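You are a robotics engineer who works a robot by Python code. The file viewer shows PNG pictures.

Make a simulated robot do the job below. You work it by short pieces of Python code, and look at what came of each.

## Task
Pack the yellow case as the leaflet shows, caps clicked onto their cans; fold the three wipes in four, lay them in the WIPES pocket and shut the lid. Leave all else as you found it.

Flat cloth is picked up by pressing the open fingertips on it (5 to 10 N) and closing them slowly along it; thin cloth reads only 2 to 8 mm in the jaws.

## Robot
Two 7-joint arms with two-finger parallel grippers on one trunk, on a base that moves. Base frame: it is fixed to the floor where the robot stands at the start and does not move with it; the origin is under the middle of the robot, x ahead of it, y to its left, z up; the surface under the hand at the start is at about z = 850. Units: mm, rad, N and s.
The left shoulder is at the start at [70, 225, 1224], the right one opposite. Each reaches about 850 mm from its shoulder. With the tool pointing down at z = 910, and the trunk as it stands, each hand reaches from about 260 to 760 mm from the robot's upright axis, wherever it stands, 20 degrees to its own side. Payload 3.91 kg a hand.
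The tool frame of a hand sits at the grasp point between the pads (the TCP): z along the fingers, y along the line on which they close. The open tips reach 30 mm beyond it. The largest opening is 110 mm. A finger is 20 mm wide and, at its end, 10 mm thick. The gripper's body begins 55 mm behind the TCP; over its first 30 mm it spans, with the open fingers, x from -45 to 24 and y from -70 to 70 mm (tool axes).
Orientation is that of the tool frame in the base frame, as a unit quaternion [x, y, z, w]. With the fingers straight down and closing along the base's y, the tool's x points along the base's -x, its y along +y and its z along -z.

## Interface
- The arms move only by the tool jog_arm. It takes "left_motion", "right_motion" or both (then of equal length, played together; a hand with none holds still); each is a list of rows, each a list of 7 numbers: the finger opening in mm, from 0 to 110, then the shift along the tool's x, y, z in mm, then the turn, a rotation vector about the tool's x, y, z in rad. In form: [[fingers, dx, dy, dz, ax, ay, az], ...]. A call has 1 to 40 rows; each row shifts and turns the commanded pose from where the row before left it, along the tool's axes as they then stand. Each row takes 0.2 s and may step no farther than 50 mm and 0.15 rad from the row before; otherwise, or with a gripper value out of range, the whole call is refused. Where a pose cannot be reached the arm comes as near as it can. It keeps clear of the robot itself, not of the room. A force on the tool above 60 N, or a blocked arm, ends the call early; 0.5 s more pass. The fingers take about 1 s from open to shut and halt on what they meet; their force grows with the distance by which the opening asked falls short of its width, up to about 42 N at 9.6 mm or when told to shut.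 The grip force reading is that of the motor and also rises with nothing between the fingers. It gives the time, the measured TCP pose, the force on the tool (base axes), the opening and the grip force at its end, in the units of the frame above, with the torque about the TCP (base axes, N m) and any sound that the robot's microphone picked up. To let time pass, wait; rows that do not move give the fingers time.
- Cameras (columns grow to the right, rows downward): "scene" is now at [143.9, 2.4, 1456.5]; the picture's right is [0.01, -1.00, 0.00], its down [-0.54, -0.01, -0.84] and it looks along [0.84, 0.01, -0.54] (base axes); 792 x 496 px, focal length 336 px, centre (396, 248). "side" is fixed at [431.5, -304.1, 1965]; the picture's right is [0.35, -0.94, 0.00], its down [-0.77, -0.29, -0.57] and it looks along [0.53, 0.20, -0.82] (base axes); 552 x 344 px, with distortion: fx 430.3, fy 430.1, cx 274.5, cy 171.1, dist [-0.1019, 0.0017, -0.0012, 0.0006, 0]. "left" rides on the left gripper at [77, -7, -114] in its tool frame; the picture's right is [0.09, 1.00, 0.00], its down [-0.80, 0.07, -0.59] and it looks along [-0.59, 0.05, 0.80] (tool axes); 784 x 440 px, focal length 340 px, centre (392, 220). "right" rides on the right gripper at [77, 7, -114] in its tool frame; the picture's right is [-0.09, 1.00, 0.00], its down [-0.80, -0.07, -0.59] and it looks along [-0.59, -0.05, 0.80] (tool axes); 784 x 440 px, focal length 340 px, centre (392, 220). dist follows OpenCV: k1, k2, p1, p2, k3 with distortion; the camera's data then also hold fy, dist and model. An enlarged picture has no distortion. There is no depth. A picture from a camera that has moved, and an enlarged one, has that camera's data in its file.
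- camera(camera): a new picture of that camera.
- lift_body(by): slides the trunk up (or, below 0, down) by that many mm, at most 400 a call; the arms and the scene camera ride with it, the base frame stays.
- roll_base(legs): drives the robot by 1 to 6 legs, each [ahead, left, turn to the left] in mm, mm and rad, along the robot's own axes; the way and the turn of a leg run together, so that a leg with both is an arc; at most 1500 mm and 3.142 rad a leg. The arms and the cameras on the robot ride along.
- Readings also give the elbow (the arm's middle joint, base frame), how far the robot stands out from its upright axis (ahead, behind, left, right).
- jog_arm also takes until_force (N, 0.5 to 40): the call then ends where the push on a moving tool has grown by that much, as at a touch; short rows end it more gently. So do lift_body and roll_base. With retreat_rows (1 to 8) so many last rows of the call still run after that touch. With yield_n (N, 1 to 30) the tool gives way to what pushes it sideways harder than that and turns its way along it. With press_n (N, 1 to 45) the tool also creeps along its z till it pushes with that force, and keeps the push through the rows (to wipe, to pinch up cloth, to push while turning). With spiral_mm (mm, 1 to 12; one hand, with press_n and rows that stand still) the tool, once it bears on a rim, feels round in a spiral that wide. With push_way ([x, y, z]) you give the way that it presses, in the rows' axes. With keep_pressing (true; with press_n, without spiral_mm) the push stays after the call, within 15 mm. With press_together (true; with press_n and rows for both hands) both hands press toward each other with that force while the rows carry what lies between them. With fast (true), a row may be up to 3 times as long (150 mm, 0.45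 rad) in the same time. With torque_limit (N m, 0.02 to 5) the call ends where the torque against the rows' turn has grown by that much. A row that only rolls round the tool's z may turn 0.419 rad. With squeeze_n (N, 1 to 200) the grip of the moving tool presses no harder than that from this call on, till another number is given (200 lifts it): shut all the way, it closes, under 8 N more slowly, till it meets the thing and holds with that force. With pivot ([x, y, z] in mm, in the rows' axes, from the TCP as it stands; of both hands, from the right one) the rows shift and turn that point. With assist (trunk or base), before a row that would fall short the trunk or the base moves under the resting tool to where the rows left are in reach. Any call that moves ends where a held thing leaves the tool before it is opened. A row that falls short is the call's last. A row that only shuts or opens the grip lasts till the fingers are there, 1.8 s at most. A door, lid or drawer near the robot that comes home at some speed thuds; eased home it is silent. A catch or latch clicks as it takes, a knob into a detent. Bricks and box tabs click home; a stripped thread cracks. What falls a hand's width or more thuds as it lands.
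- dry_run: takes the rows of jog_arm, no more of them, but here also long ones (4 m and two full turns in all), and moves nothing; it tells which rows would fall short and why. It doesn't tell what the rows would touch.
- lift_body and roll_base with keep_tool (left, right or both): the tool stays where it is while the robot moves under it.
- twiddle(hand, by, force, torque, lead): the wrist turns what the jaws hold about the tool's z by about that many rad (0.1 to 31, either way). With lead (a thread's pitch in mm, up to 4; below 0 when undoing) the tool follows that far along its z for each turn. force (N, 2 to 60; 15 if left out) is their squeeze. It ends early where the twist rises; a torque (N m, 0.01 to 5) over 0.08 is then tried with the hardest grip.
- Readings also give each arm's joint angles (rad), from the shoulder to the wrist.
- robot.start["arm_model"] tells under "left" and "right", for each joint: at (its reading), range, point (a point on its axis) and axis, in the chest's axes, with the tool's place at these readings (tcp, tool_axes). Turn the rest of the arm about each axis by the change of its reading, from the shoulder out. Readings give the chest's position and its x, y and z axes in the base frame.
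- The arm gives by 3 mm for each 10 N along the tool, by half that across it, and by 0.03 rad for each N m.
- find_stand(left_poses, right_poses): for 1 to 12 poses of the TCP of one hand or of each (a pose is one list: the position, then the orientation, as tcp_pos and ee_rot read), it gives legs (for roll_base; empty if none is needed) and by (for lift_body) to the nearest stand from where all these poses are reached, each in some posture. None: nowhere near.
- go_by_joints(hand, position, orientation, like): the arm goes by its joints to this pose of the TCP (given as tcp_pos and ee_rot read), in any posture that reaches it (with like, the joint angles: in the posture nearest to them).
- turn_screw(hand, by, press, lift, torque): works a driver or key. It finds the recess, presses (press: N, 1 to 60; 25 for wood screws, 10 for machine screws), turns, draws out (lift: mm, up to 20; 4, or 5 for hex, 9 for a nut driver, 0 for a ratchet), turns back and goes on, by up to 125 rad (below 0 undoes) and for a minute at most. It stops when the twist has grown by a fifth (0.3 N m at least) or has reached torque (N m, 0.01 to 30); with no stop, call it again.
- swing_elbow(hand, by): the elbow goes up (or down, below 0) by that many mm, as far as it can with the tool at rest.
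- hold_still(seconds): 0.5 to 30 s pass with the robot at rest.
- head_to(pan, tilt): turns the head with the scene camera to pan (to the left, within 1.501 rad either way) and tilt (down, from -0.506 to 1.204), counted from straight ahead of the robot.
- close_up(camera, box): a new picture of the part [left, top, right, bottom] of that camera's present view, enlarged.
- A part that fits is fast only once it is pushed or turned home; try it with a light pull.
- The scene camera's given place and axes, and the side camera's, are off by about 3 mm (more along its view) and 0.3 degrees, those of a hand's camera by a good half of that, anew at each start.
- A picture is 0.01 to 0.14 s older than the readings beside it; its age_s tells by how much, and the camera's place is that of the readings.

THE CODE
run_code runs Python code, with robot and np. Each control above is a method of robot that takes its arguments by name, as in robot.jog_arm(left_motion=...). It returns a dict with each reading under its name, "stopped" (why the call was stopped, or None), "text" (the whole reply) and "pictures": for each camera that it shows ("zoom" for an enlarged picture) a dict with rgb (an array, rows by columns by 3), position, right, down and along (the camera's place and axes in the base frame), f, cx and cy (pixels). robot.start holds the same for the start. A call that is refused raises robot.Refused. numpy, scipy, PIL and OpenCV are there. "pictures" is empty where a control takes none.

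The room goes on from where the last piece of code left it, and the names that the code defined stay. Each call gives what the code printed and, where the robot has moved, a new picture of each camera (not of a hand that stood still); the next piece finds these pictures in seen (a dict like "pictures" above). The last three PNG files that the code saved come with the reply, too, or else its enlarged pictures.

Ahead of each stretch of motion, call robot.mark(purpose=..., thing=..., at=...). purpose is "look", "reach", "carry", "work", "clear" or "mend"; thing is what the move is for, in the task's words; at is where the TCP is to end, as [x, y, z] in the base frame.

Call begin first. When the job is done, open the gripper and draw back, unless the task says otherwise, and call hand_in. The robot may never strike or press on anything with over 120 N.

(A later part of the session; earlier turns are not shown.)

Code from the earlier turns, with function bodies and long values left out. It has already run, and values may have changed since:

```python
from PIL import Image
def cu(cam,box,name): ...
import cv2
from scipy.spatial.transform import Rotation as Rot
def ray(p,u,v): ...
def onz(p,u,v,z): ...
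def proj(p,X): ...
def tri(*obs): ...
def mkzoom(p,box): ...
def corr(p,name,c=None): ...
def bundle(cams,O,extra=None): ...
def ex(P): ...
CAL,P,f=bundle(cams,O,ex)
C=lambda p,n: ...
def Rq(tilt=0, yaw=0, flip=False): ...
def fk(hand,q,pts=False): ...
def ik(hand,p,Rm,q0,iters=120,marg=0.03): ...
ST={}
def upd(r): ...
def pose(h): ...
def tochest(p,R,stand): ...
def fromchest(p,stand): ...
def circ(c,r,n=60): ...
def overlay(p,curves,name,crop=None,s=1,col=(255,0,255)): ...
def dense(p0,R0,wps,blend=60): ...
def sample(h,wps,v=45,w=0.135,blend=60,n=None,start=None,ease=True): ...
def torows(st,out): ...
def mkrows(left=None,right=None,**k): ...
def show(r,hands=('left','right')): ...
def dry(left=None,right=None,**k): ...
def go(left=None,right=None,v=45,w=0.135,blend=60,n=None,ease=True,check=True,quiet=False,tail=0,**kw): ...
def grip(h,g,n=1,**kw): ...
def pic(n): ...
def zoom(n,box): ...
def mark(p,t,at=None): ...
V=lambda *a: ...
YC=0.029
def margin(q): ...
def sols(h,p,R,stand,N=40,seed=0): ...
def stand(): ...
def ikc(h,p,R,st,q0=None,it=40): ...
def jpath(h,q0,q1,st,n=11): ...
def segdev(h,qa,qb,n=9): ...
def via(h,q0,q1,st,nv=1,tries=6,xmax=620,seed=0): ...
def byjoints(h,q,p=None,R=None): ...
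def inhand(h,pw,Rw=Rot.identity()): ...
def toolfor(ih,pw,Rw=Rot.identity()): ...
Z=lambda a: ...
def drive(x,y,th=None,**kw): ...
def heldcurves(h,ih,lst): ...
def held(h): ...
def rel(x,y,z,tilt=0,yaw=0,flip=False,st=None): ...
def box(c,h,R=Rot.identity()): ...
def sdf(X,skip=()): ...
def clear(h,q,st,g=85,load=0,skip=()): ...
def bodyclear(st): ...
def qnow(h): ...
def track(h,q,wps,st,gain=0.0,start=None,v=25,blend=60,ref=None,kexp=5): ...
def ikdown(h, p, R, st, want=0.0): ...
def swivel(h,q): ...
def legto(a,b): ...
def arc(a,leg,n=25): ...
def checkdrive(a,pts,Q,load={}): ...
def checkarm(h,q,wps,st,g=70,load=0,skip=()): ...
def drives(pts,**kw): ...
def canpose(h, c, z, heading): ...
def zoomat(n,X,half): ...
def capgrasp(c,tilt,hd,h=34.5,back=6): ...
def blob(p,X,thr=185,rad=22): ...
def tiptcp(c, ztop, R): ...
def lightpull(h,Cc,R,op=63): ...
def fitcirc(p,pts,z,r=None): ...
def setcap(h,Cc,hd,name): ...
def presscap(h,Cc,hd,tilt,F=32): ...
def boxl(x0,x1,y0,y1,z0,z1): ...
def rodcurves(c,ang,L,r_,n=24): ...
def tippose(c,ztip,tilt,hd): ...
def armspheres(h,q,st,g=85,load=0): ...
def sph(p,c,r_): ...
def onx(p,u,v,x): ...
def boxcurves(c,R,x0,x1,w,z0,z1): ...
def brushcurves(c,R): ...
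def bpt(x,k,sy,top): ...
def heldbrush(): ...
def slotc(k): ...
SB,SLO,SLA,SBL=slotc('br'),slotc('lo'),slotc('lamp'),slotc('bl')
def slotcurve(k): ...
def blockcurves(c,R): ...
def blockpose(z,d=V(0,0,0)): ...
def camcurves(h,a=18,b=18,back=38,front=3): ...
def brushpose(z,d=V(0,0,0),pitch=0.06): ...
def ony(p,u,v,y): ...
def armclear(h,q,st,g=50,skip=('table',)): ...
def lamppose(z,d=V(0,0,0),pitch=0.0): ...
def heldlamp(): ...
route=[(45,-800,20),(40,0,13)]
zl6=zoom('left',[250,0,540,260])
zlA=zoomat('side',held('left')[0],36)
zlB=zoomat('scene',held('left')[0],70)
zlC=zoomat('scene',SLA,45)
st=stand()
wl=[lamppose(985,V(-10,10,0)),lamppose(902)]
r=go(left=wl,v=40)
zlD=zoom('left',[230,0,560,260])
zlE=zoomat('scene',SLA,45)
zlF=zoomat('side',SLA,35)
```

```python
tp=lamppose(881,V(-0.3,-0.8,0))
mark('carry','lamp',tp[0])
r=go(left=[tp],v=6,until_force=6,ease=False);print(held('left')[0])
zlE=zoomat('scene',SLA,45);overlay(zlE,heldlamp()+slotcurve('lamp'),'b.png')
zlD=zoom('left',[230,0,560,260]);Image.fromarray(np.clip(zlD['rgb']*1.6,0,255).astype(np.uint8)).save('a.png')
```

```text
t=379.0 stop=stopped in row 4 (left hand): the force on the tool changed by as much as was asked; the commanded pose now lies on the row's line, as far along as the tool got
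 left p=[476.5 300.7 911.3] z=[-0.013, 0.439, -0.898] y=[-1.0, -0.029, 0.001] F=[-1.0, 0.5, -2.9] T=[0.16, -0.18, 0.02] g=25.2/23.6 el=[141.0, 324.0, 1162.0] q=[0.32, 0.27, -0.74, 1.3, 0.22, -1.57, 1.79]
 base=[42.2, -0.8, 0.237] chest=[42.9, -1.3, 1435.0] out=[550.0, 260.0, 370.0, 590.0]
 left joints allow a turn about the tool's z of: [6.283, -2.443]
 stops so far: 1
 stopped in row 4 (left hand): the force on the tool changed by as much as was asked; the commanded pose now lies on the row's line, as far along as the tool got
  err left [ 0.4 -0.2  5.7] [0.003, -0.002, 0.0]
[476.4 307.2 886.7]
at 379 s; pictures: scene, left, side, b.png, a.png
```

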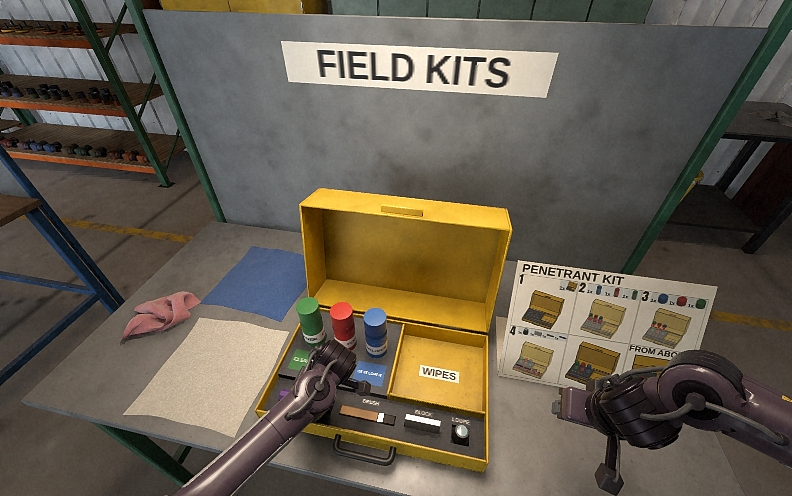

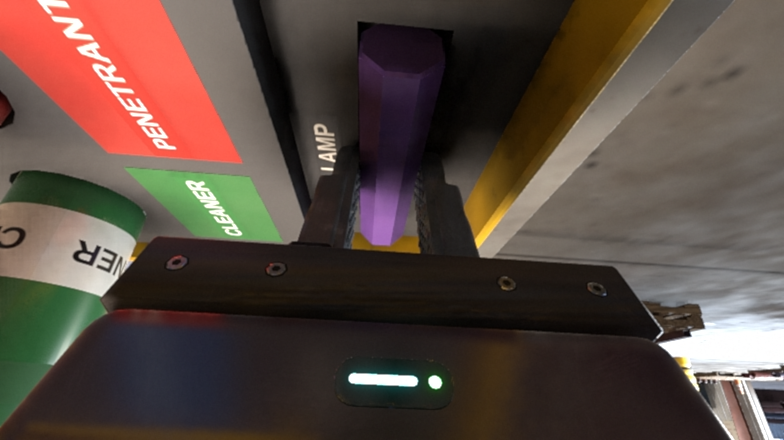

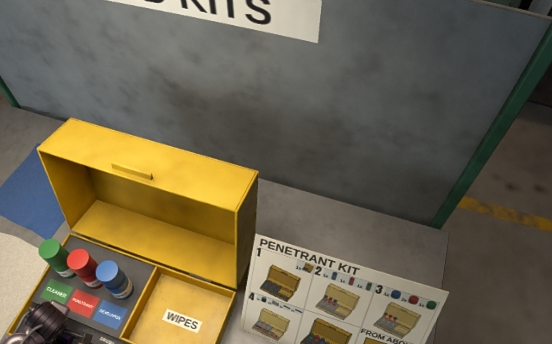

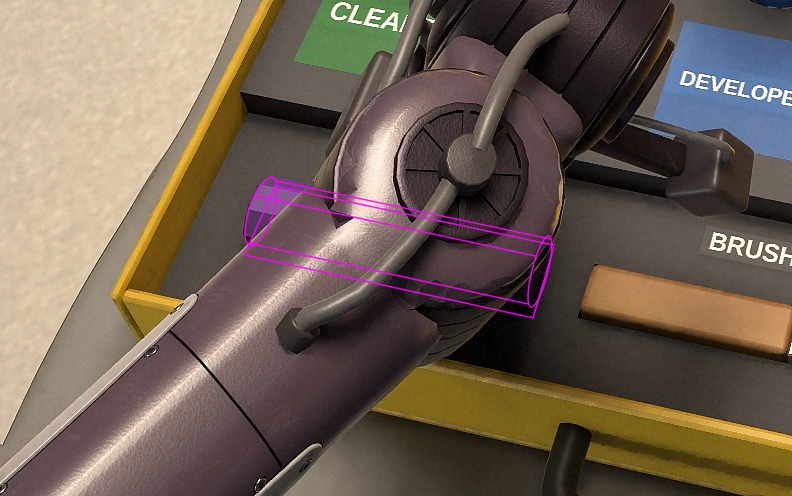

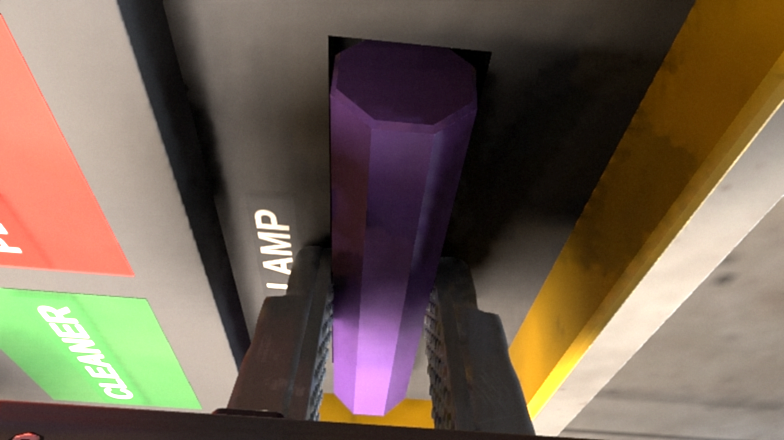

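```python
p,R=pose('left')
mark('clear','lamp',V(420,400,1050))
grip('left',37,2)
st=stand()
wl=[(p+V(0,0,70),R,37),(V(405,400,1050),Rq(0.25,np.pi/2),50)]
q1=checkarm('left',qnow('left'),wl,st,g=50,skip=('case',))
r=go(left=wl,v=35)
zlE=zoomat('scene',V(480,160,880),75);Image.fromarray(zlE['rgb']).save('a.png')
zlF=zoomat('scene',SLA,35);c=V(SLA[0],SLA[1],878.3);overlay(zlF,rodcurves(c,YC+np.pi/2,122,13.5),'b.png')
```

```text
t=379.9 stop=None
 left p=[476.2 300.5 911.3] z=[-0.013, 0.439, -0.898] y=[-1.0, -0.026, 0.001] F=[-2.5, 0.2, -0.2] T=[0.17, -0.22, -0.12] g=37.1/0.1 el=[142.0, 323.0, 1162.0] q=[0.32, 0.27, -0.74, 1.3, 0.22, -1.57, 1.79]
 base=[42.2, -0.8, 0.237] chest=[42.1, -1.7, 1435.1] out=[550.0, 260.0, 370.0, 590.0]
 left joints allow a turn about the tool's z of: [6.283, -2.443]
 stops so far: 1
  left worst 0.0 clear (60, 'cans', 15) end (155, 'cans', 15) [-0.01, 0.3, -0.12, 1.91, 0.19, -1.84, 1.28] margin 0.16
t=381.9 stop=None
 left p=[ 404.3  401.  1050. ] z=[-0.002, 0.24, -0.971] y=[-1.0, -0.003, 0.001] F=[-0.7, -1.5, -1.1] T=[0.25, -0.01, 0.11] g=50.2/0.0 el=[55.0, 323.0, 1148.0] q=[0.0, 0.3, -0.11, 1.9, 0.21, -1.85, 1.26]
 base=[42.2, -0.8, 0.237] chest=[41.7, -0.9, 1435.1] out=[510.0, 260.0, 370.0, 590.0]
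 left joints allow a turn about the tool's z of: [0.873, -2.269]
 stops so far: 1
  err left [-0.7  1.   0. ] [-0.008, 0.001, 0.003]
at 382 s; pictures: scene, left, side, a.png, b.png
```

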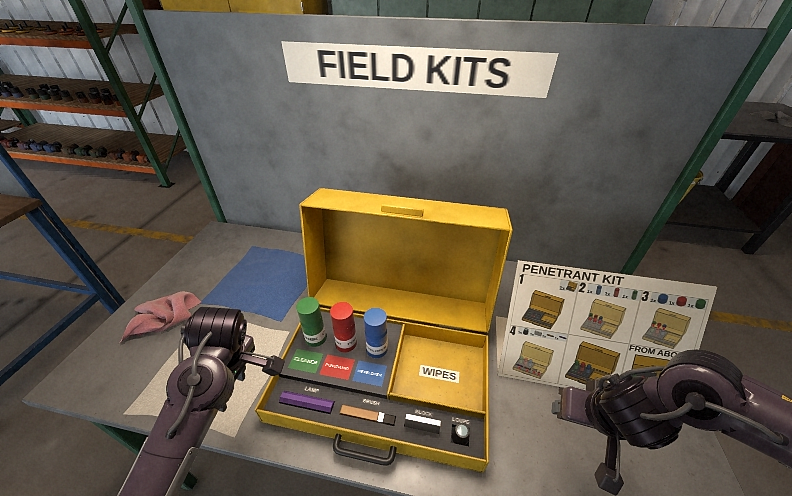

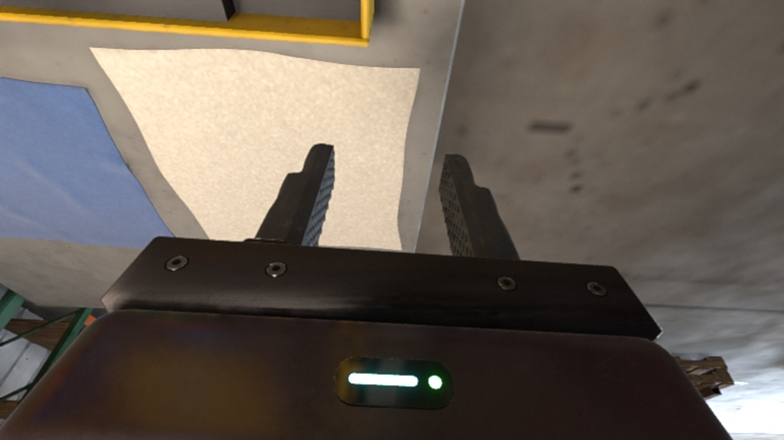

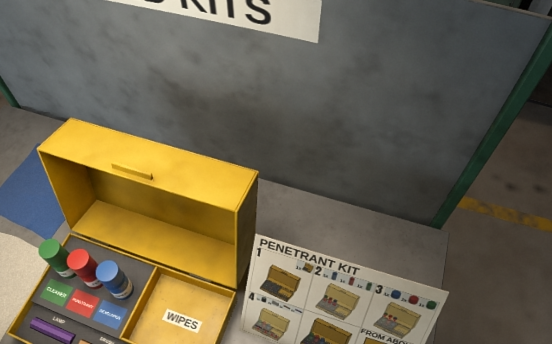

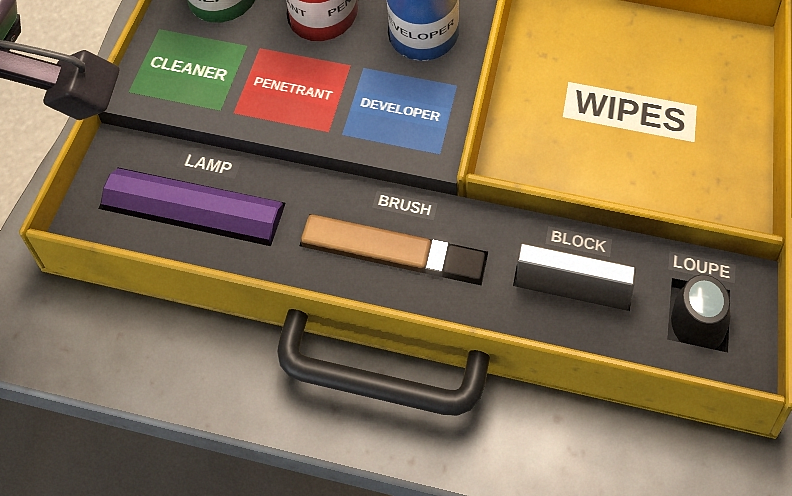

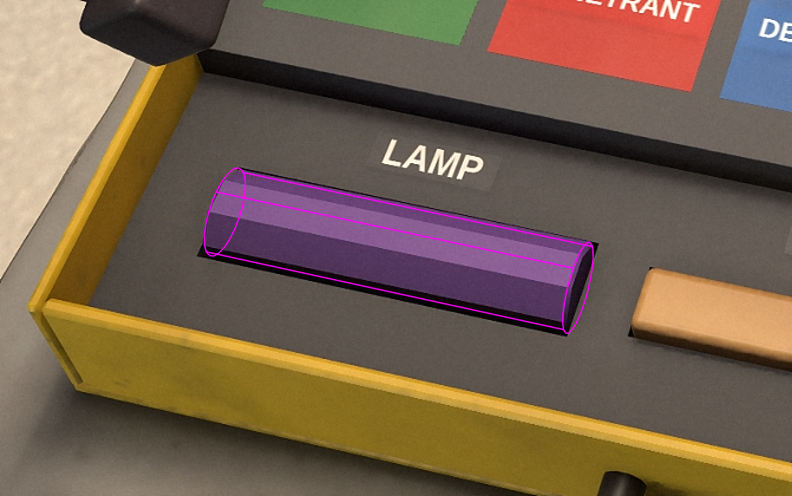

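```python
p=pic('scene');print(onz(p,190,484,0),onz(p,22,402,848),onz(p,216,222,848))
st=stand();ql=qnow('left');qr=qnow('right');print(swivel('left',ql),swivel('right',qr))
for Wd in [(70,600,0),(120,620,0),(160,640,0)]:
    W=checkdrive(st,[Wd],{'left':ql,'right':qr})
    for hdR in(-np.pi/2,):
        RL=Rq(0,np.pi/2);RR_=Rq(0,hdR)
        a=checkarm('left',ql,[(V(507,716,960),RL),(V(507,716,878),RL),(V(450,730,1050),RL),(V(600,730,890),RL)],W,g=50,skip=('table',))
        b=checkarm('right',qr,[(V(500,440,1040),Rq(0,-0.9)),(V(522,462,960),RR_),(V(522,462,878),RR_),(V(450,480,1050),RR_),(V(600,480,890),RR_)],W,g=50,skip=('table',))
        print('  sw',swivel('left',a),swivel('right',b))
        a=checkarm('left',a,[(V(840,765,960),RL),(V(840,765,878),RL)],W,g=50,skip=('table',))
        b=checkarm('right',b,[(V(840,510,960),RR_),(V(840,510,878),RR_)],W,g=50,skip=('table',))
```

```text
[395.3 951.8   0. ] [332.1 979.7 848. ] [1080.9  987.4  848. ]
0.33740796817653845 1.616452641507533
 to (70, 600) leg [98.86, 594.69, -0.24] body (347, 'table') {'left': (113, 'case', 20), 'right': (104, 'cans', 23)}
  left worst 0.0 clear (229, 'case', 11) end (230, 'case', 11) [0.31, -0.12, -0.19, 1.07, 0.29, -1.4, 1.51] margin 0.15
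  right worst 52.9 clear (28, 'case', 20) end (36, 'cans', 8) [0.46, 0.07, -0.32, 0.95, -0.81, -1.29, 2.62] margin 0.05
  sw -0.09658673823645694 0.37917691325045916
  left worst 111.2 clear (224, 'lid', 11) end (247, 'lid', 11) [0.88, -0.07, -0.06, 0.33, 0.0, -1.11, 1.66] margin 0.23
  right worst 121.6 clear (35, 'lid', 14) end (40, 'lid', 14) [1.02, -0.17, -0.1, 0.08, 0.0, -1.0, 1.76] margin 0.05
 to (120, 620) leg [151.0, 608.67, -0.24] body (320, 'table') {'left': (113, 'case', 20), 'right': (53, 'cans', 23)}
  left worst 0.0 clear (228, 'case', 11) end (230, 'case', 11) [0.15, -0.09, -0.29, 1.28, 0.32, -1.44, 1.56] margin 0.16
  right worst 55.3 clear (28, 'case', 20) end (31, 'cans', 8) [0.24, 0.1, -0.22, 1.22, -0.86, -1.37, 2.62] margin 0.05
  sw -0.07422690209931411 0.26437760866437016
  left worst 77.7 clear (224, 'lid', 11) end (244, 'lid', 11) [0.99, -0.11, -0.07, 0.08, -0.0, -1.01, 1.7] margin 0.05
  right worst 78.6 clear (31, 'cans', 8) end (33, 'lid', 9) [0.85, -0.14, -0.11, 0.33, 0.01, -1.12, 1.74] margin 0.14
 to (160, 640) leg [193.18, 623.84, -0.24] body (300, 'table') {'left': (113, 'case', 20), 'right': (13, 'cans', 23)}
  left worst 0.0 clear (227, 'case', 11) end (230, 'case', 11) [0.04, -0.06, -0.39, 1.4, 0.34, -1.46, 1.62] margin 0.16
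  right worst 52.2 clear (23, 'cans', 23) end (31, 'cans', 8) [0.09, 0.11, -0.14, 1.4, -0.88, -1.41, 2.58] margin 0.05
  sw -0.06234551544593437 0.19973060580861546
  left worst 50.4 clear (173, 'board', 12) end (234, 'board', 12) [0.97, -0.14, -0.09, 0.08, -0.0, -1.02, 1.74] margin 0.05
  right worst 63.8 clear (6, 'lid', 8) end (36, 'lid', 9) [0.83, -0.12, -0.1, 0.33, 0.0, -1.13, 1.72] margin 0.12
at 382 s; pictures: none, as the robot has not moved
```

```python
RL=Rq(0,np.pi/2);RR_=Rq(0,np.pi/2)
for Wd in [(60,480,0),(100,450,0),(60,540,-8),(80,420,8)]:
    W=checkdrive(st,[Wd],{'left':ql,'right':qr})
    a=checkarm('left',ql,[(V(507,716,960),RL),(V(507,716,878),RL),(V(570,725,1050),RL),(V(425,725,890),RL),(V(420,760,1000),RL)],W,g=50,skip=('table',))
    b=checkarm('right',qr,[(V(470,380,1060),Rq(0.1,0.9)),(V(522,462,980),RR_),(V(522,462,878),RR_),(V(585,471,1050),RR_),(V(440,471,890),RR_),(V(440,471,950),RR_)],W,g=50,skip=('table',))
    print('  sw',swivel('left',a),swivel('right',b))
    R0=Rq(0.0,0)
    b=checkarm('right',b,[(V(505,598,940),R0),(V(505,598,878),R0),(V(505,560,1100),Rq(0.3,0)),(V(490,180,1110),Rq(0.3,0)),(V(630,85,1070),Rq(0.1,0)),(V(630,-50,905),R0)],W,g=50,skip=('table','case'))
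    print('  sw',swivel('right',b))
```

```text
to (60, 480) leg [74.69, 476.44, -0.24] body (356, 'table') {'left': (113, 'case', 20), 'right': (113, 'case', 20)}
  left worst 0.3 clear (225, 'case', 11) end (318, 'case', 11) [-0.29, 0.04, 0.07, 2.04, 0.31, -1.77, 1.21] margin 0.18
  right worst 0.1 clear (37, 'cans', 11) end (62, 'case', 20) [1.04, 0.27, -1.67, 1.5, -1.29, -0.49, 1.19] margin 0.05
  sw 0.09654267264909366 1.5215998653873348
  right worst 22.0 clear (27, 'cans', 23) end (65, 'leaflet', 12) [1.04, 0.45, -2.52, 0.08, -0.51, 0.9, 2.03] margin 0.05
  sw -1.5750582472132109
 to (100, 450) leg [110.95, 441.84, -0.24] body (327, 'case') {'left': (113, 'case', 20), 'right': (78, 'cans', 23)}
  left worst 0.0 clear (226, 'case', 11) end (318, 'case', 11) [-0.4, -0.03, 0.2, 2.13, 0.29, -1.74, 1.08] margin 0.17
  right worst 0.1 clear (37, 'cans', 11) end (62, 'case', 20) [1.06, 0.18, -1.75, 1.55, -1.28, -0.5, 1.34] margin 0.05
  sw 0.09635425568711586 1.521543375440615
  right worst 33.1 clear (27, 'cans', 23) end (46, 'leaflet', 12) [1.08, 0.54, -1.98, 0.24, -0.94, 0.47, 1.52] margin 0.05
  sw -3.0388651813920946
 to (60, 540) leg [44.36, 542.49, -0.38] body (354, 'table') {'left': (113, 'case', 20), 'right': (113, 'case', 20)}
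  left worst 0.0 clear (226, 'case', 11) end (318, 'case', 11) [-0.42, 0.06, 0.01, 2.14, 0.39, -1.74, 1.34] margin 0.17
  right worst 0.2 clear (37, 'cans', 11) end (62, 'case', 20) [1.04, 0.28, -1.65, 1.5, -1.29, -0.48, 1.02] margin 0.05
  sw 0.13086659756398072 1.5245272687734366
  right worst 62.5 clear (27, 'cans', 23) end (94, 'cans', 14) [1.21, 0.46, -2.52, 0.33, -0.49, 0.75, 1.98] margin 0.05
  sw 3.1123388630996613
 to (80, 420) leg [115.95, 406.45, -0.1] body (339, 'case') {'left': (113, 'case', 20), 'right': (62, 'cans', 23)}
  left worst 0.2 clear (226, 'case', 11) end (318, 'case', 11) [-0.21, 0.02, 0.11, 1.97, 0.23, -1.78, 1.1] margin 0.19
  right worst 0.1 clear (37, 'cans', 11) end (62, 'case', 20) [1.05, 0.25, -1.7, 1.53, -1.29, -0.49, 1.39] margin 0.05
  sw 0.06760157773237743 1.5211318903274667
  right worst 37.9 clear (27, 'cans', 23) end (46, 'leaflet', 12) [1.06, 0.83, -1.79, 0.58, -0.93, 0.27, 1.59] margin 0.05
  sw 2.474610437440778
at 382 s; pictures: none, as the robot has not moved
```

```python
pr_,Rr_=pose('right')
for sw in (0.5,0.9):
  qr2=ikdown('right',pr_,Rr_,st,sw);print('sw',sw,np.round(qr2,2).tolist(),fromchest(fk('right',qr2,True)[2][3],st))
  for Wd in [(100,450,0,1435),(100,450,0,1380),(100,400,0,1435)]:
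   for hd in (1,-1):
    W=(Wd[0],Wd[1],np.radians(Wd[2]),Wd[3]);print(Wd,hd)
    RR_=Rq(0,hd*np.pi/2)
    b=checkarm('right',qr2,[(V(470,380,1060),Rq(0.1,0.9*hd)),(V(522,462,980),RR_),(V(522,462,878),RR_),(V(585,471,1050),RR_),(V(440,471,890),RR_),(V(440,471,950),RR_)],W,g=50,skip=('table',))
    R0=Rq(0.0,0)
    b=checkarm('right',b,[(V(505,598,940),R0),(V(505,598,878),R0),(V(505,560,1100),Rq(0.3,0)),(V(490,180,1110),Rq(0.3,0)),(V(630,85,1070),Rq(0.1,0)),(V(630,-50,905),R0)],W,g=50,skip=('table','case'))
```

```text
sw 0.5 [-0.27, 0.65, 0.2, 2.11, -1.42, -1.04, 1.91] [ 169.1 -390.4 1202.6]
(100, 450, 0, 1435) 1
  right worst 0.2 clear (37, 'cans', 11) end (62, 'case', 20) [1.06, 0.18, -1.75, 1.55, -1.28, -0.5, 1.34] margin 0.05
  right worst 33.1 clear (27, 'cans', 23) end (46, 'leaflet', 12) [1.08, 0.54, -1.98, 0.24, -0.94, 0.47, 1.52] margin 0.05
(100, 450, 0, 1435) -1
  right worst 71.7 clear (41, 'cans', 14) end (62, 'case', 23) [-0.06, -0.0, -0.62, 1.69, -0.48, -1.65, 2.66] margin 0.05
  right worst 0.3 clear (27, 'cans', 23) end (46, 'leaflet', 12) [0.54, 0.4, 0.38, 0.66, -0.41, -1.28, -0.13] margin 0.05
(100, 450, 0, 1380) 1
  right worst 0.2 clear (37, 'cans', 11) end (62, 'case', 20) [1.27, 0.17, -1.82, 1.71, -1.31, -0.33, 1.53] margin 0.05
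  right worst 48.2 clear (27, 'cans', 23) end (46, 'leaflet', 12) [1.27, 0.79, -1.95, 0.69, -1.01, 0.29, 1.6] margin 0.05
(100, 450, 0, 1380) -1
  right worst 96.4 clear (23, 'case', 20) end (62, 'case', 23) [-0.01, 0.06, -0.79, 1.84, 0.15, -1.8, 2.22] margin 0.05
  right worst 6.0 clear (23, 'cans', 23) end (46, 'leaflet', 12) [0.48, 0.28, 0.48, 0.96, -0.07, -1.51, -0.49] margin 0.05
(100, 400, 0, 1435) 1
  right worst 0.3 clear (37, 'cans', 11) end (62, 'case', 20) [1.1, 0.0, -1.81, 1.41, -1.26, -0.42, 1.39] margin 0.05
  right worst 15.2 clear (27, 'cans', 23) end (46, 'leaflet', 12) [0.45, 0.33, 0.34, 0.82, -0.56, -1.33, 0.09] margin 0.05
(100, 400, 0, 1435) -1
  right worst 70.3 clear (41, 'cans', 14) end (62, 'case', 23) [0.04, -0.09, -0.68, 1.53, -0.68, -1.64, 2.93] margin 0.05
  right worst 14.5 clear (27, 'cans', 23) end (46, 'leaflet', 12) [0.45, 0.33, 0.34, 0.82, -0.56, -1.33, 0.09] margin 0.05
sw 0.9 [-0.27, 0.7, 0.17, 2.12, -1.39, -1.01, 1.93] [ 173.3 -400.4 1211.2]
(100, 450, 0, 1435) 1
  right worst 0.2 clear (37, 'cans', 11) end (62, 'case', 20) [1.06, 0.18, -1.75, 1.55, -1.28, -0.5, 1.34] margin 0.05
  right worst 33.1 clear (27, 'cans', 23) end (46, 'leaflet', 12) [1.08, 0.54, -1.98, 0.24, -0.94, 0.47, 1.52] margin 0.05
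(100, 450, 0, 1435) -1
  right worst 71.5 clear (41, 'cans', 14) end (62, 'case', 23) [-0.06, -0.0, -0.61, 1.68, -0.5, -1.65, 2.68] margin 0.05
  right worst 0.2 clear (27, 'cans', 23) end (46, 'leaflet', 12) [0.54, 0.4, 0.38, 0.66, -0.41, -1.28, -0.13] margin 0.05
(100, 450, 0, 1380) 1
  right worst 0.2 clear (37, 'cans', 11) end (62, 'case', 20) [1.27, 0.17, -1.82, 1.71, -1.31, -0.33, 1.53] margin 0.05
  right worst 48.2 clear (27, 'cans', 23) end (46, 'leaflet', 12) [1.27, 0.79, -1.95, 0.69, -1.01, 0.29, 1.6] margin 0.05
(100, 450, 0, 1380) -1
  right worst 96.5 clear (23, 'case', 20) end (62, 'case', 23) [-0.01, 0.06, -0.79, 1.84, 0.15, -1.8, 2.22] margin 0.05
  right worst 6.0 clear (23, 'cans', 23) end (46, 'leaflet', 12) [0.48, 0.28, 0.48, 0.96, -0.07, -1.51, -0.49] margin 0.05
(100, 400, 0, 1435) 1
  right worst 0.2 clear (37, 'cans', 11) end (62, 'case', 20) [1.1, 0.0, -1.81, 1.41, -1.26, -0.42, 1.39] margin 0.05
  right worst 15.2 clear (27, 'cans', 23) end (46, 'leaflet', 12) [0.45, 0.33, 0.34, 0.82, -0.56, -1.33, 0.09] margin 0.05
(100, 400, 0, 1435) -1
  right worst 70.3 clear (41, 'cans', 14) end (62, 'case', 23) [0.04, -0.09, -0.68, 1.53, -0.68, -1.64, 2.93] margin 0.05
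  right worst 14.5 clear (27, 'cans', 23) end (46, 'leaflet', 12) [0.45, 0.33, 0.34, 0.82, -0.56, -1.33, 0.09] margin 0.05
at 382 s; pictures: none, as the robot has not moved
```

```python
def seq(h,q,wps,W,g=50,skip=('table',),tag=''):
    Q,wst=track(h,q,wps,W);print('  ',tag,h,'worst',round(wst,1),min(clear(h,x,W,g,0,skip) for x in Q),'m',round(min(margin(x) for x in Q),2),'sw',round(swivel(h,Q[-1]),2),np.round(Q[-1],2).tolist());return Q[-1]
for Wd in [(100,450,0,1435),(100,420,0,1400)]:
  W=(Wd[0],Wd[1],np.radians(Wd[2]),Wd[3])
  for hd in (1,-1):
    for sw in (0.1,0.5):
        RR_=Rq(0,hd*np.pi/2);pT=rel(390,-120,1060,st=W)[0];RT=Rq(0.1,hd*np.pi/2)
        q0=ikdown('right',pT,RT,W,sw)
        if q0 is None: print('none');continue
        print(Wd,hd,sw,np.round(q0,2).tolist())
        b=seq('right',q0,[(V(510,462,1010),RR_),(V(522,462,878),RR_),(V(585,471,1050),RR_),(V(440,471,890),RR_),(V(440,471,950),RR_)],W)
        R0=Rq(0.0,0)
        b=seq('right',b,[(V(505,598,940),R0),(V(505,598,878),R0),(V(505,560,1100),Rq(0.2,0)),(V(490,180,1110),Rq(0.2,0)),(V(630,85,1070),Rq(0.1,0)),(V(630,-50,905),R0)],W,skip=('table','case'))
```

```text
(100, 450, 0, 1435) 1 0.1 [-0.07, 0.11, -0.4, 2.05, 0.46, -1.94, -1.6]
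    right worst 0.0 (37, 'cans', 11) m 0.09 sw 0.05 [0.0, 0.06, -0.88, 1.68, 0.53, -1.65, -1.22]
    right worst 0.3 (27, 'cans', 23) m 0.05 sw -0.15 [0.57, 0.27, 0.49, 0.69, 0.26, -1.31, -0.8]
(100, 450, 0, 1435) 1 0.5 [-0.04, 0.15, -0.45, 2.04, 0.58, -1.96, -1.66]
    right worst 0.0 (37, 'cans', 11) m 0.08 sw 0.06 [0.02, 0.06, -0.91, 1.67, 0.66, -1.65, -1.31]
    right worst 0.3 (27, 'cans', 23) m 0.05 sw -0.15 [0.57, 0.27, 0.49, 0.69, 0.26, -1.31, -0.8]
none
none
(100, 420, 0, 1400) 1 0.1 [1.31, 0.76, -1.55, 2.01, -1.42, -0.2, 1.22]
    right worst 0.0 (37, 'cans', 11) m 0.05 sw 1.6 [1.16, 0.08, -1.77, 1.56, -1.33, -0.4, 1.47]
    right worst 9.2 (27, 'cans', 23) m 0.05 sw 0.02 [0.44, 0.24, 0.45, 0.98, -0.07, -1.48, -0.43]
(100, 420, 0, 1400) 1 0.5 [1.31, 0.76, -1.55, 2.01, -1.42, -0.2, 1.22]
    right worst 0.0 (37, 'cans', 11) m 0.05 sw 1.6 [1.16, 0.08, -1.77, 1.56, -1.33, -0.4, 1.47]
    right worst 9.2 (27, 'cans', 23) m 0.05 sw 0.02 [0.44, 0.24, 0.45, 0.98, -0.07, -1.48, -0.43]
none
none
at 382 s; pictures: none, as the robot has not moved
```

```python
st=stand();Wd=(90,445,0);W=(90,445,0,st[3])
pT,RT=rel(430,-110,1040,0.1,np.pi/2)
q0=ikdown('right',pT,RT,st,0.25);print(pT,np.round(q0,2).tolist(),margin(q0),swivel('right',q0))
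dev,L,A,Ts=segdev('right',qr,q0,11);print(dev,L,A);print(np.array([fromchest(t,st) for t in Ts]))
print([clear('right',qr+(q0-qr)*t,st,60) for t in np.linspace(0,1,9)])
checkdrive(st,[Wd],{'left':ql,'right':q0})
RR_=Rq(0,np.pi/2)
b=seq('right',q0,[(V(515,462,1010),RR_),(V(522,462,878),RR_),(V(585,471,1050),RR_),(V(440,471,890),RR_),(V(440,471,950),RR_)],W)
a=seq('left',ql,[(V(507,716,960),RL),(V(507,716,878),RL),(V(570,725,1050),RL),(V(425,725,890),RL),(V(420,760,1000),RL)],W)
```

```text
[ 486.    -6.8 1040. ] [0.15, 0.18, -0.59, 1.82, 0.97, -1.96, -1.92] 0.050000000000000044 0.24005889842641692
122.1736287299477 335.2796691739344 2.437833538704135
[[ 508.3 -224.3 1051.5]
 [ 546.2 -183.6 1058.2]
 [ 577.2 -154.9 1069.5]
 [ 599.7 -137.3 1080.2]
 [ 612.3 -127.8 1086.4]
 [ 614.2 -122.  1085.8]
 [ 605.2 -115.2 1078.4]
 [ 586.  -102.6 1066.2]
 [ 558.1  -81.1 1052.7]
 [ 523.8  -49.  1042.5]
 [ 486.    -6.8 1039.9]]
[(146, 'case', 23), (129, 'case', 23), (132, 'case', 23), (124, 'leaflet', 20), (120, 'leaflet', 20), (120, 'case', 23), (106, 'case', 23), (98, 'case', 23), (100, 'case', 23)]
 to (90, 445) leg [100.4, 438.05, -0.24] body (333, 'case') {'left': (113, 'case', 20), 'right': (28, 'cans', 20)}
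    right worst 0.0 (37, 'cans', 11) m 0.07 sw 0.08 [0.12, -0.01, -1.0, 1.55, 1.12, -1.68, -1.7]
    left worst 0.0 (227, 'case', 11) m 0.18 sw 0.09 [-0.36, -0.03, 0.21, 2.1, 0.29, -1.75, 1.08]
at 382 s; pictures: none, as the robot has not moved
```

```python
pT,RT=rel(420,-125,1040,0.28,1.35)
q0=ikdown('right',pT,RT,st,0.12);print(pT,np.round(q0,2).tolist(),margin(q0),swivel('right',q0))
cl=min(clear('right',qr+(q0-qr)*t,st,60) for t in np.linspace(0,1,15));print(cl)
assert cl[0]>60 and margin(q0)>0.1
mark('reach','white wipe',V(522,462,878))
r=byjoints('right',q0,pT,RT)
checkdrive(stand(),[Wd],{'left':qnow('left'),'right':qnow('right')})
```

```text
[ 479.8  -23.7 1040. ] [0.04, 0.1, -0.42, 1.89, 1.18, -1.93, -2.05] 0.07954408884033803 0.10443966339029566
(99, 'case', 23)
Traceback (most recent call last):
  File "code138", line 4, in <module>
    assert cl[0]>60 and margin(q0)>0.1
           ^^^^^^^^^^^^^^^^^^^^^^^^^^^
AssertionError
at 382 s; pictures: none, as the robot has not moved
```

```python
def Rl(lean,dirn,hd):
    # fingers lean by 'lean' toward the direction dirn, whatever the hand's heading
    return Z(dirn)*Rot.from_euler('y',-lean)*Z(-dirn)*Rq(0,hd)
pT=rel(425,-125,1040)[0];RT=Rl(0.25,st[2],st[2]+1.4)
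q0=ikdown('right',pT,RT,st,0.12);print(pT,np.round(q0,2).tolist(),margin(q0),swivel('right',q0))
cl=min(clear('right',qr+(q0-qr)*t,st,60) for t in np.linspace(0,1,15));print(cl)
checkdrive(st,[Wd],{'left':ql,'right':q0})
b=seq('right',q0,[(V(515,462,1010),RR_),(V(522,462,878),RR_),(V(585,471,1050),RR_),(V(440,471,890),RR_),(V(440,471,950),RR_)],W)
assert cl[0]>60 and margin(q0)>0.1
mark('reach','white wipe',V(522,462,878))
r=byjoints('right',q0,pT,RT)
checkdrive(stand(),[Wd],{'left':qnow('left'),'right':qnow('right')})
```

```text
[ 484.7  -22.5 1040. ] [-0.13, 0.15, -0.36, 2.04, 0.02, -1.64, -1.03] 0.37005179516254394 0.11455956253257099
(92, 'case', 23)
 to (90, 445) leg [100.4, 438.05, -0.24] body (333, 'case') {'left': (113, 'case', 20), 'right': (31, 'cans', 20)}
    right worst 0.0 (37, 'cans', 11) m 0.22 sw 0.0 [-0.02, 0.02, -0.74, 1.67, 0.03, -1.64, -0.86]
t=386.6 stop=None
 right p=[ 485.1  -22.4 1040.4] z=[0.238, 0.054, -0.97] y=[-0.969, -0.06, -0.241] F=[1.7, 1.8, -2.6] T=[-0.17, 0.12, 0.03] g=59.5/0.1 el=[154.0, -239.0, 1137.0] q=[-0.1, 0.13, -0.35, 2.02, -0.03, -1.64, -1.0]
 base=[42.2, -0.8, 0.237] chest=[41.5, 0.8, 1435.0] out=[510.0, 260.0, 380.0, 320.0]
 stops so far: 1
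 to (90, 445) leg [100.4, 438.05, -0.24] body (333, 'case') {'left': (113, 'case', 20), 'right': (24, 'cans', 20)}
at 387 s; pictures: scene, right, side
```

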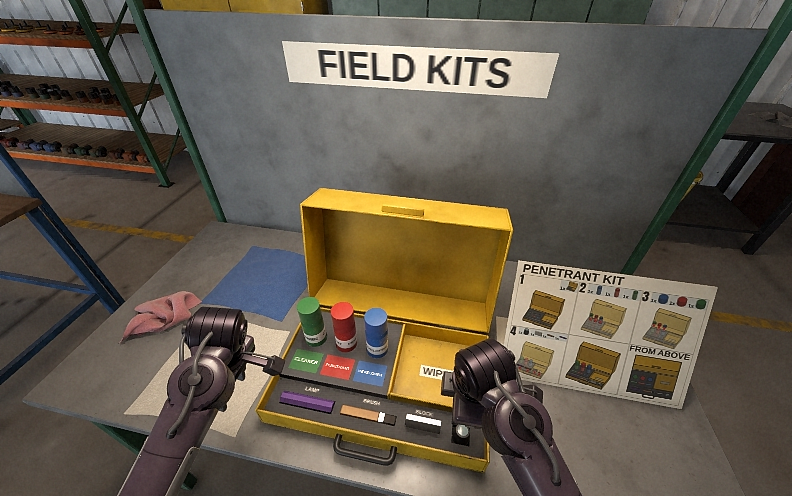

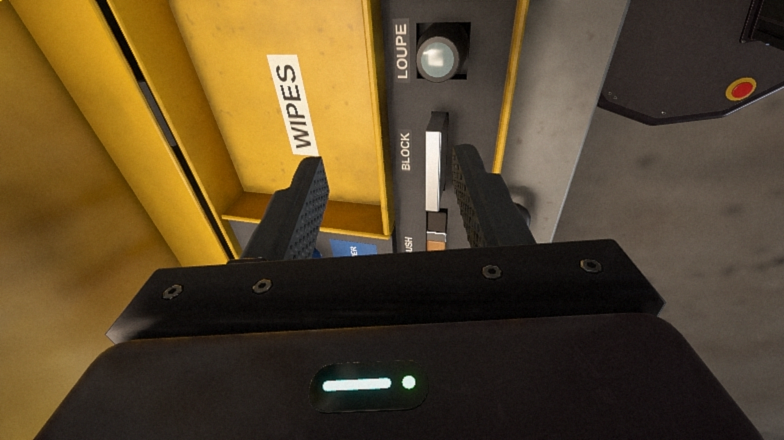

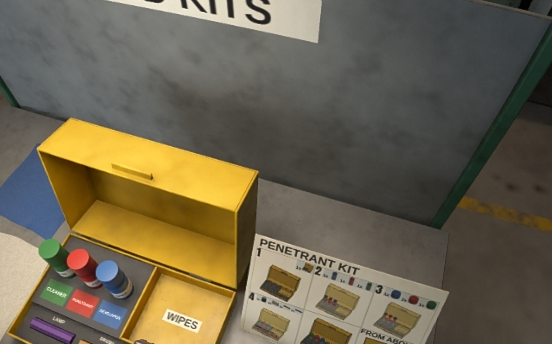

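```python
zpk=zoomat('side',V(630,20,880),62);Image.fromarray(zpk['rgb']).save('a.png')
pkR=pic('right')
Wd=(75,440,0)
checkdrive(stand(),[Wd],{'left':qnow('left'),'right':qnow('right')})
mark('reach','white wipe',V(522,462,878))
r=drives([Wd])
zw1=zoom('scene',[130,230,430,460]);Image.fromarray(zw1['rgb']).save('b.png')
```

```text
to (75, 440) leg [84.88, 434.85, -0.24] body (344, 'case') {'left': (113, 'case', 20), 'right': (39, 'cans', 20)}
t=390.1 stop=None
 left p=[ 517.9  754.6 1049.1] z=[0.051, 0.236, -0.97] y=[-0.975, 0.222, 0.003] F=[0.6, 0.4, -1.2] T=[0.01, 0.07, -0.03] g=50.2/0.0 el=[159.0, 756.0, 1148.0] q=[0.0, 0.3, -0.11, 1.9, 0.21, -1.85, 1.26]
 right p=[ 500.5  322.8 1040.4] z=[0.245, -0.0, -0.97] y=[-0.957, 0.16, -0.242] F=[0.9, -0.5, -0.4] T=[-0.1, 0.15, -0.01] g=59.5/0.0 el=[129.0, 186.0, 1137.0] q=[-0.1, 0.13, -0.35, 2.02, -0.04, -1.64, -1.0]
 base=[69.5, 441.1, 0.008] chest=[73.6, 445.6, 1435.0] out=[510.0, 260.0, 380.0, 320.0]
 stops so far: 1
at 390 s; pictures: scene, right, left, side, a.png, b.png
```

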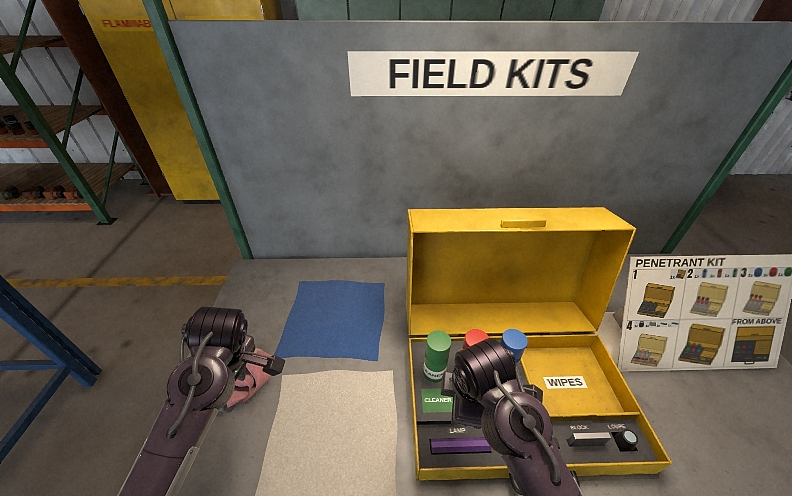

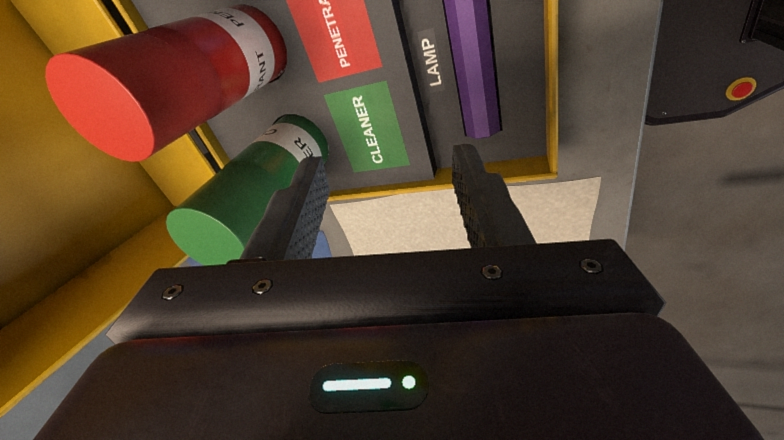

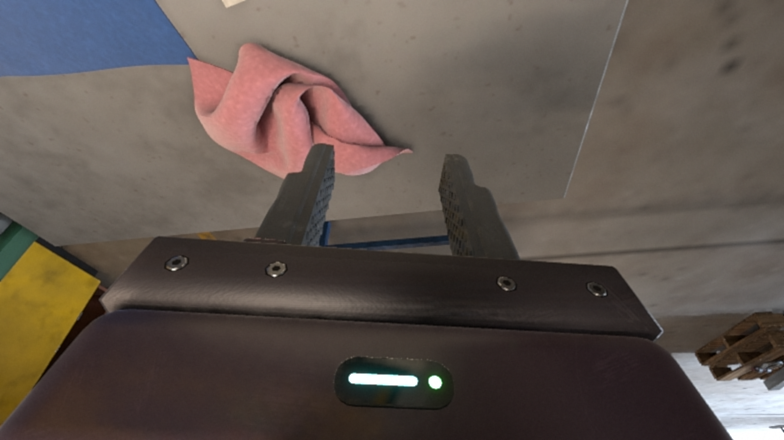

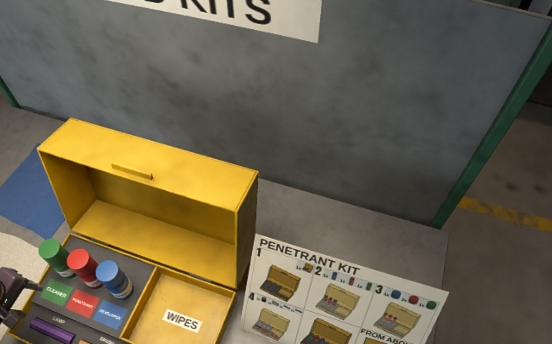

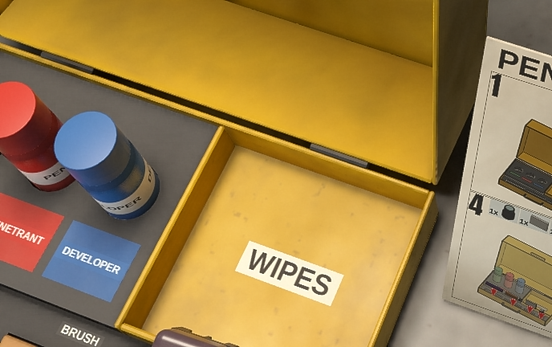

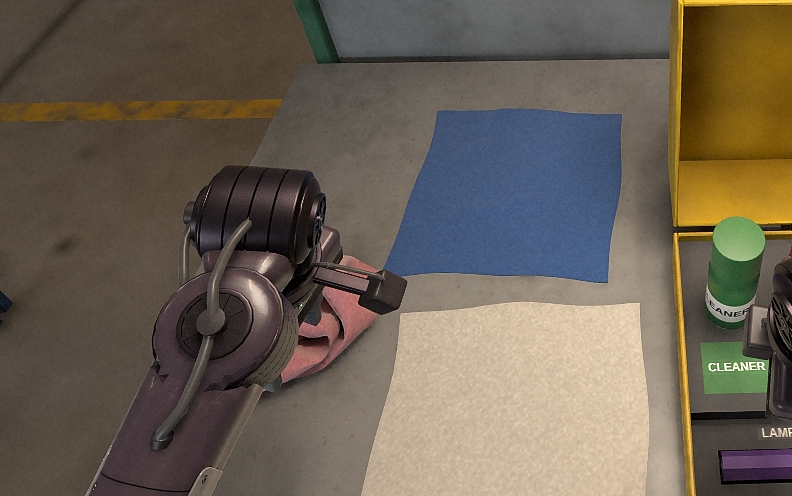

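```python
zpinkL=zoom('left',[170,20,450,190]);Image.fromarray(zpinkL['rgb']).save('c.png')
mark('look','wipes')
r=upd(robot.head_to(pan=0.3,tilt=1.0))
def projN(p,X):
    d=X-np.array(p['position']);z=d@np.array(p['along'])
    return np.stack([p['cx']+p['f']*(d@np.array(p['right']))/z,p['cy']+p['f']*(d@np.array(p['down']))/z],-1)
def topview(p,x0,x1,y0,y1,z=849,s=2,name='a.png',grid=50,gain=1.0,pts=()):
    xs=x1-np.arange(int((x1-x0)*s))/s;ys=y1-np.arange(int((y1-y0)*s))/s
    X=np.stack(np.broadcast_arrays(xs[:,None],ys[None,:],z),-1).astype(float)
    uv=projN(p,X).astype(np.float32)-0.5
    im=cv2.remap(np.ascontiguousarray(p['rgb']),uv[...,0],uv[...,1],cv2.INTER_CUBIC)
    im=np.clip(im*gain,0,255).astype(np.uint8);raw=im.copy()
    if grid:
        for x in range(int(np.ceil(x0/grid))*grid,int(x1)+1,grid):
            r_=int((x1-x)*s);cv2.putText(im,str(x),(2,r_+4),0,0.42,(255,255,0),1,cv2.LINE_AA)
            for y in range(int(np.ceil(y0/grid))*grid,int(y1)+1,grid):
                cv2.drawMarker(im,(int((y1-y)*s),r_),(0,200,0),cv2.MARKER_CROSS,7,1)
        for y in range(int(np.ceil(y0/grid))*grid,int(y1)+1,grid):cv2.putText(im,str(y),(int((y1-y)*s)-12,12),0,0.42,(255,255,0),1,cv2.LINE_AA)
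    for q in pts: cv2.circle(im,(int((y1-q[1])*s),int((x1-q[0])*s)),4,(255,0,255),1,cv2.LINE_AA)
    if name:Image.fromarray(im).save(name)
    return raw
def zoomarea(n,x0,x1,y0,y1,z=849):
    p=pic(n);uv=projN(p,np.array([[x,y,z] for x in(x0,x1) for y in(y0,y1)],float));H,W_=p['rgb'].shape[:2]
    a=np.clip(uv.min(0),0,[W_,H]);b=np.clip(uv.max(0),0,[W_,H]);return zoom(n,[a[0],a[1],b[0],b[1]])
zz=zoomarea('scene',330,700,400,790);topview(zz,330,700,400,790,pts=[P[k] for k in P if k.startswith('white')])
```

```text
at 391 s; pictures: scene, side, c.png, a.png
```

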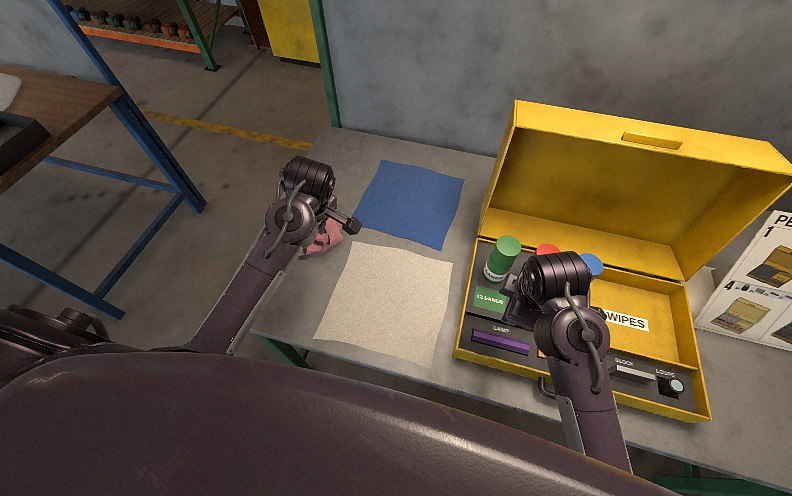

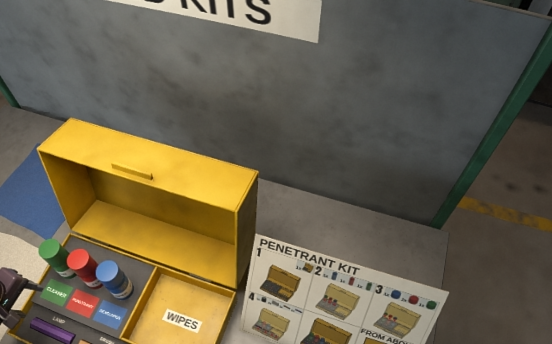

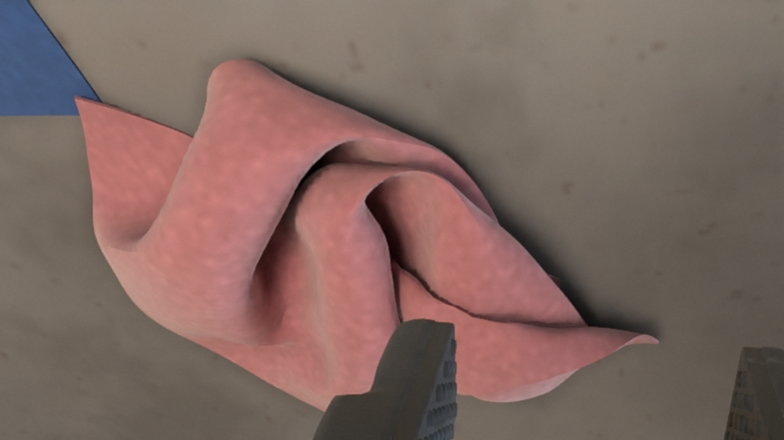

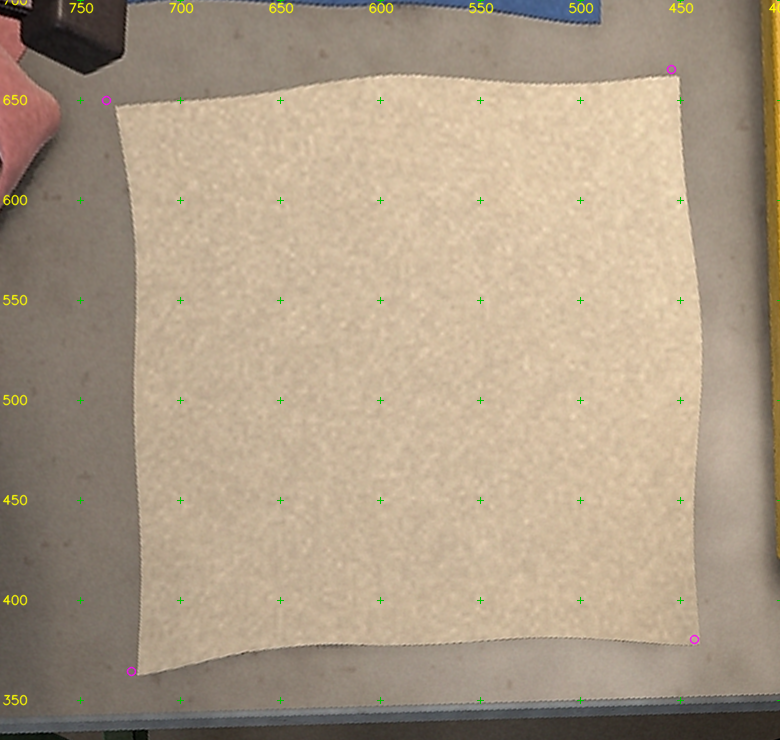

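```python
yaw=0.04
RH=Rq(0,np.pi/2+yaw)
pl=V(510,698,886);pr=V(520,466,886)
wl=[(pl+V(0,10,80),RH,56),(pl,RH,56)]
wr=[(V(505,420,1030),Rl(0.1,0,np.pi/2),56),(pr+V(0,0,80),RH,56),(pr,RH,56)]
st=stand()
seq('left',qnow('left'),wl,st);seq('right',qnow('right'),wr,st)
mark('reach','white wipe',pr)
r=go(left=wl,right=wr,v=35)
```

```text
left worst 0.0 (202, 'case', 11) m 0.19 sw -0.05 [-0.01, -0.03, 0.04, 1.47, 0.3, -1.46, 1.26]
    right worst 0.0 (50, 'cans', 11) m 0.26 sw 0.02 [0.22, -0.13, -0.56, 1.16, -0.06, -1.42, -0.98]
t=394.2 stop=None
 left p=[509.8 697.2 885.6] z=[0.003, 0.0, -1.0] y=[-0.999, -0.04, -0.003] F=[1.4, -1.6, 0.1] T=[0.29, 0.25, 0.03] g=56.2/0.1 el=[155.0, 660.0, 1135.0] q=[-0.01, -0.04, 0.04, 1.48, 0.31, -1.46, 1.25]
 right p=[520.2 466.  886.1] z=[0.001, -0.004, -1.0] y=[-0.999, -0.04, -0.001] F=[1.5, 0.8, -0.7] T=[-0.19, 0.2, 0.12] g=55.6/0.0 el=[224.0, 268.0, 1151.0] q=[0.23, -0.13, -0.56, 1.16, -0.08, -1.42, -0.95]
 base=[69.5, 441.2, 0.008] chest=[73.9, 445.2, 1435.0] out=[510.0, 260.0, 300.0, 280.0]
 left joints allow a turn about the tool's z of: [6.283, -1.396]
 right joints allow a turn about the tool's z of: [0.0, -4.363]
 stops so far: 1
  err left [-0.2 -0.8 -0.4] [0.0, -0.003, -0.0]
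  err right [0.2 0.  0.1] [-0.004, -0.001, -0.0]
at 394 s; pictures: scene, right, left, side
```

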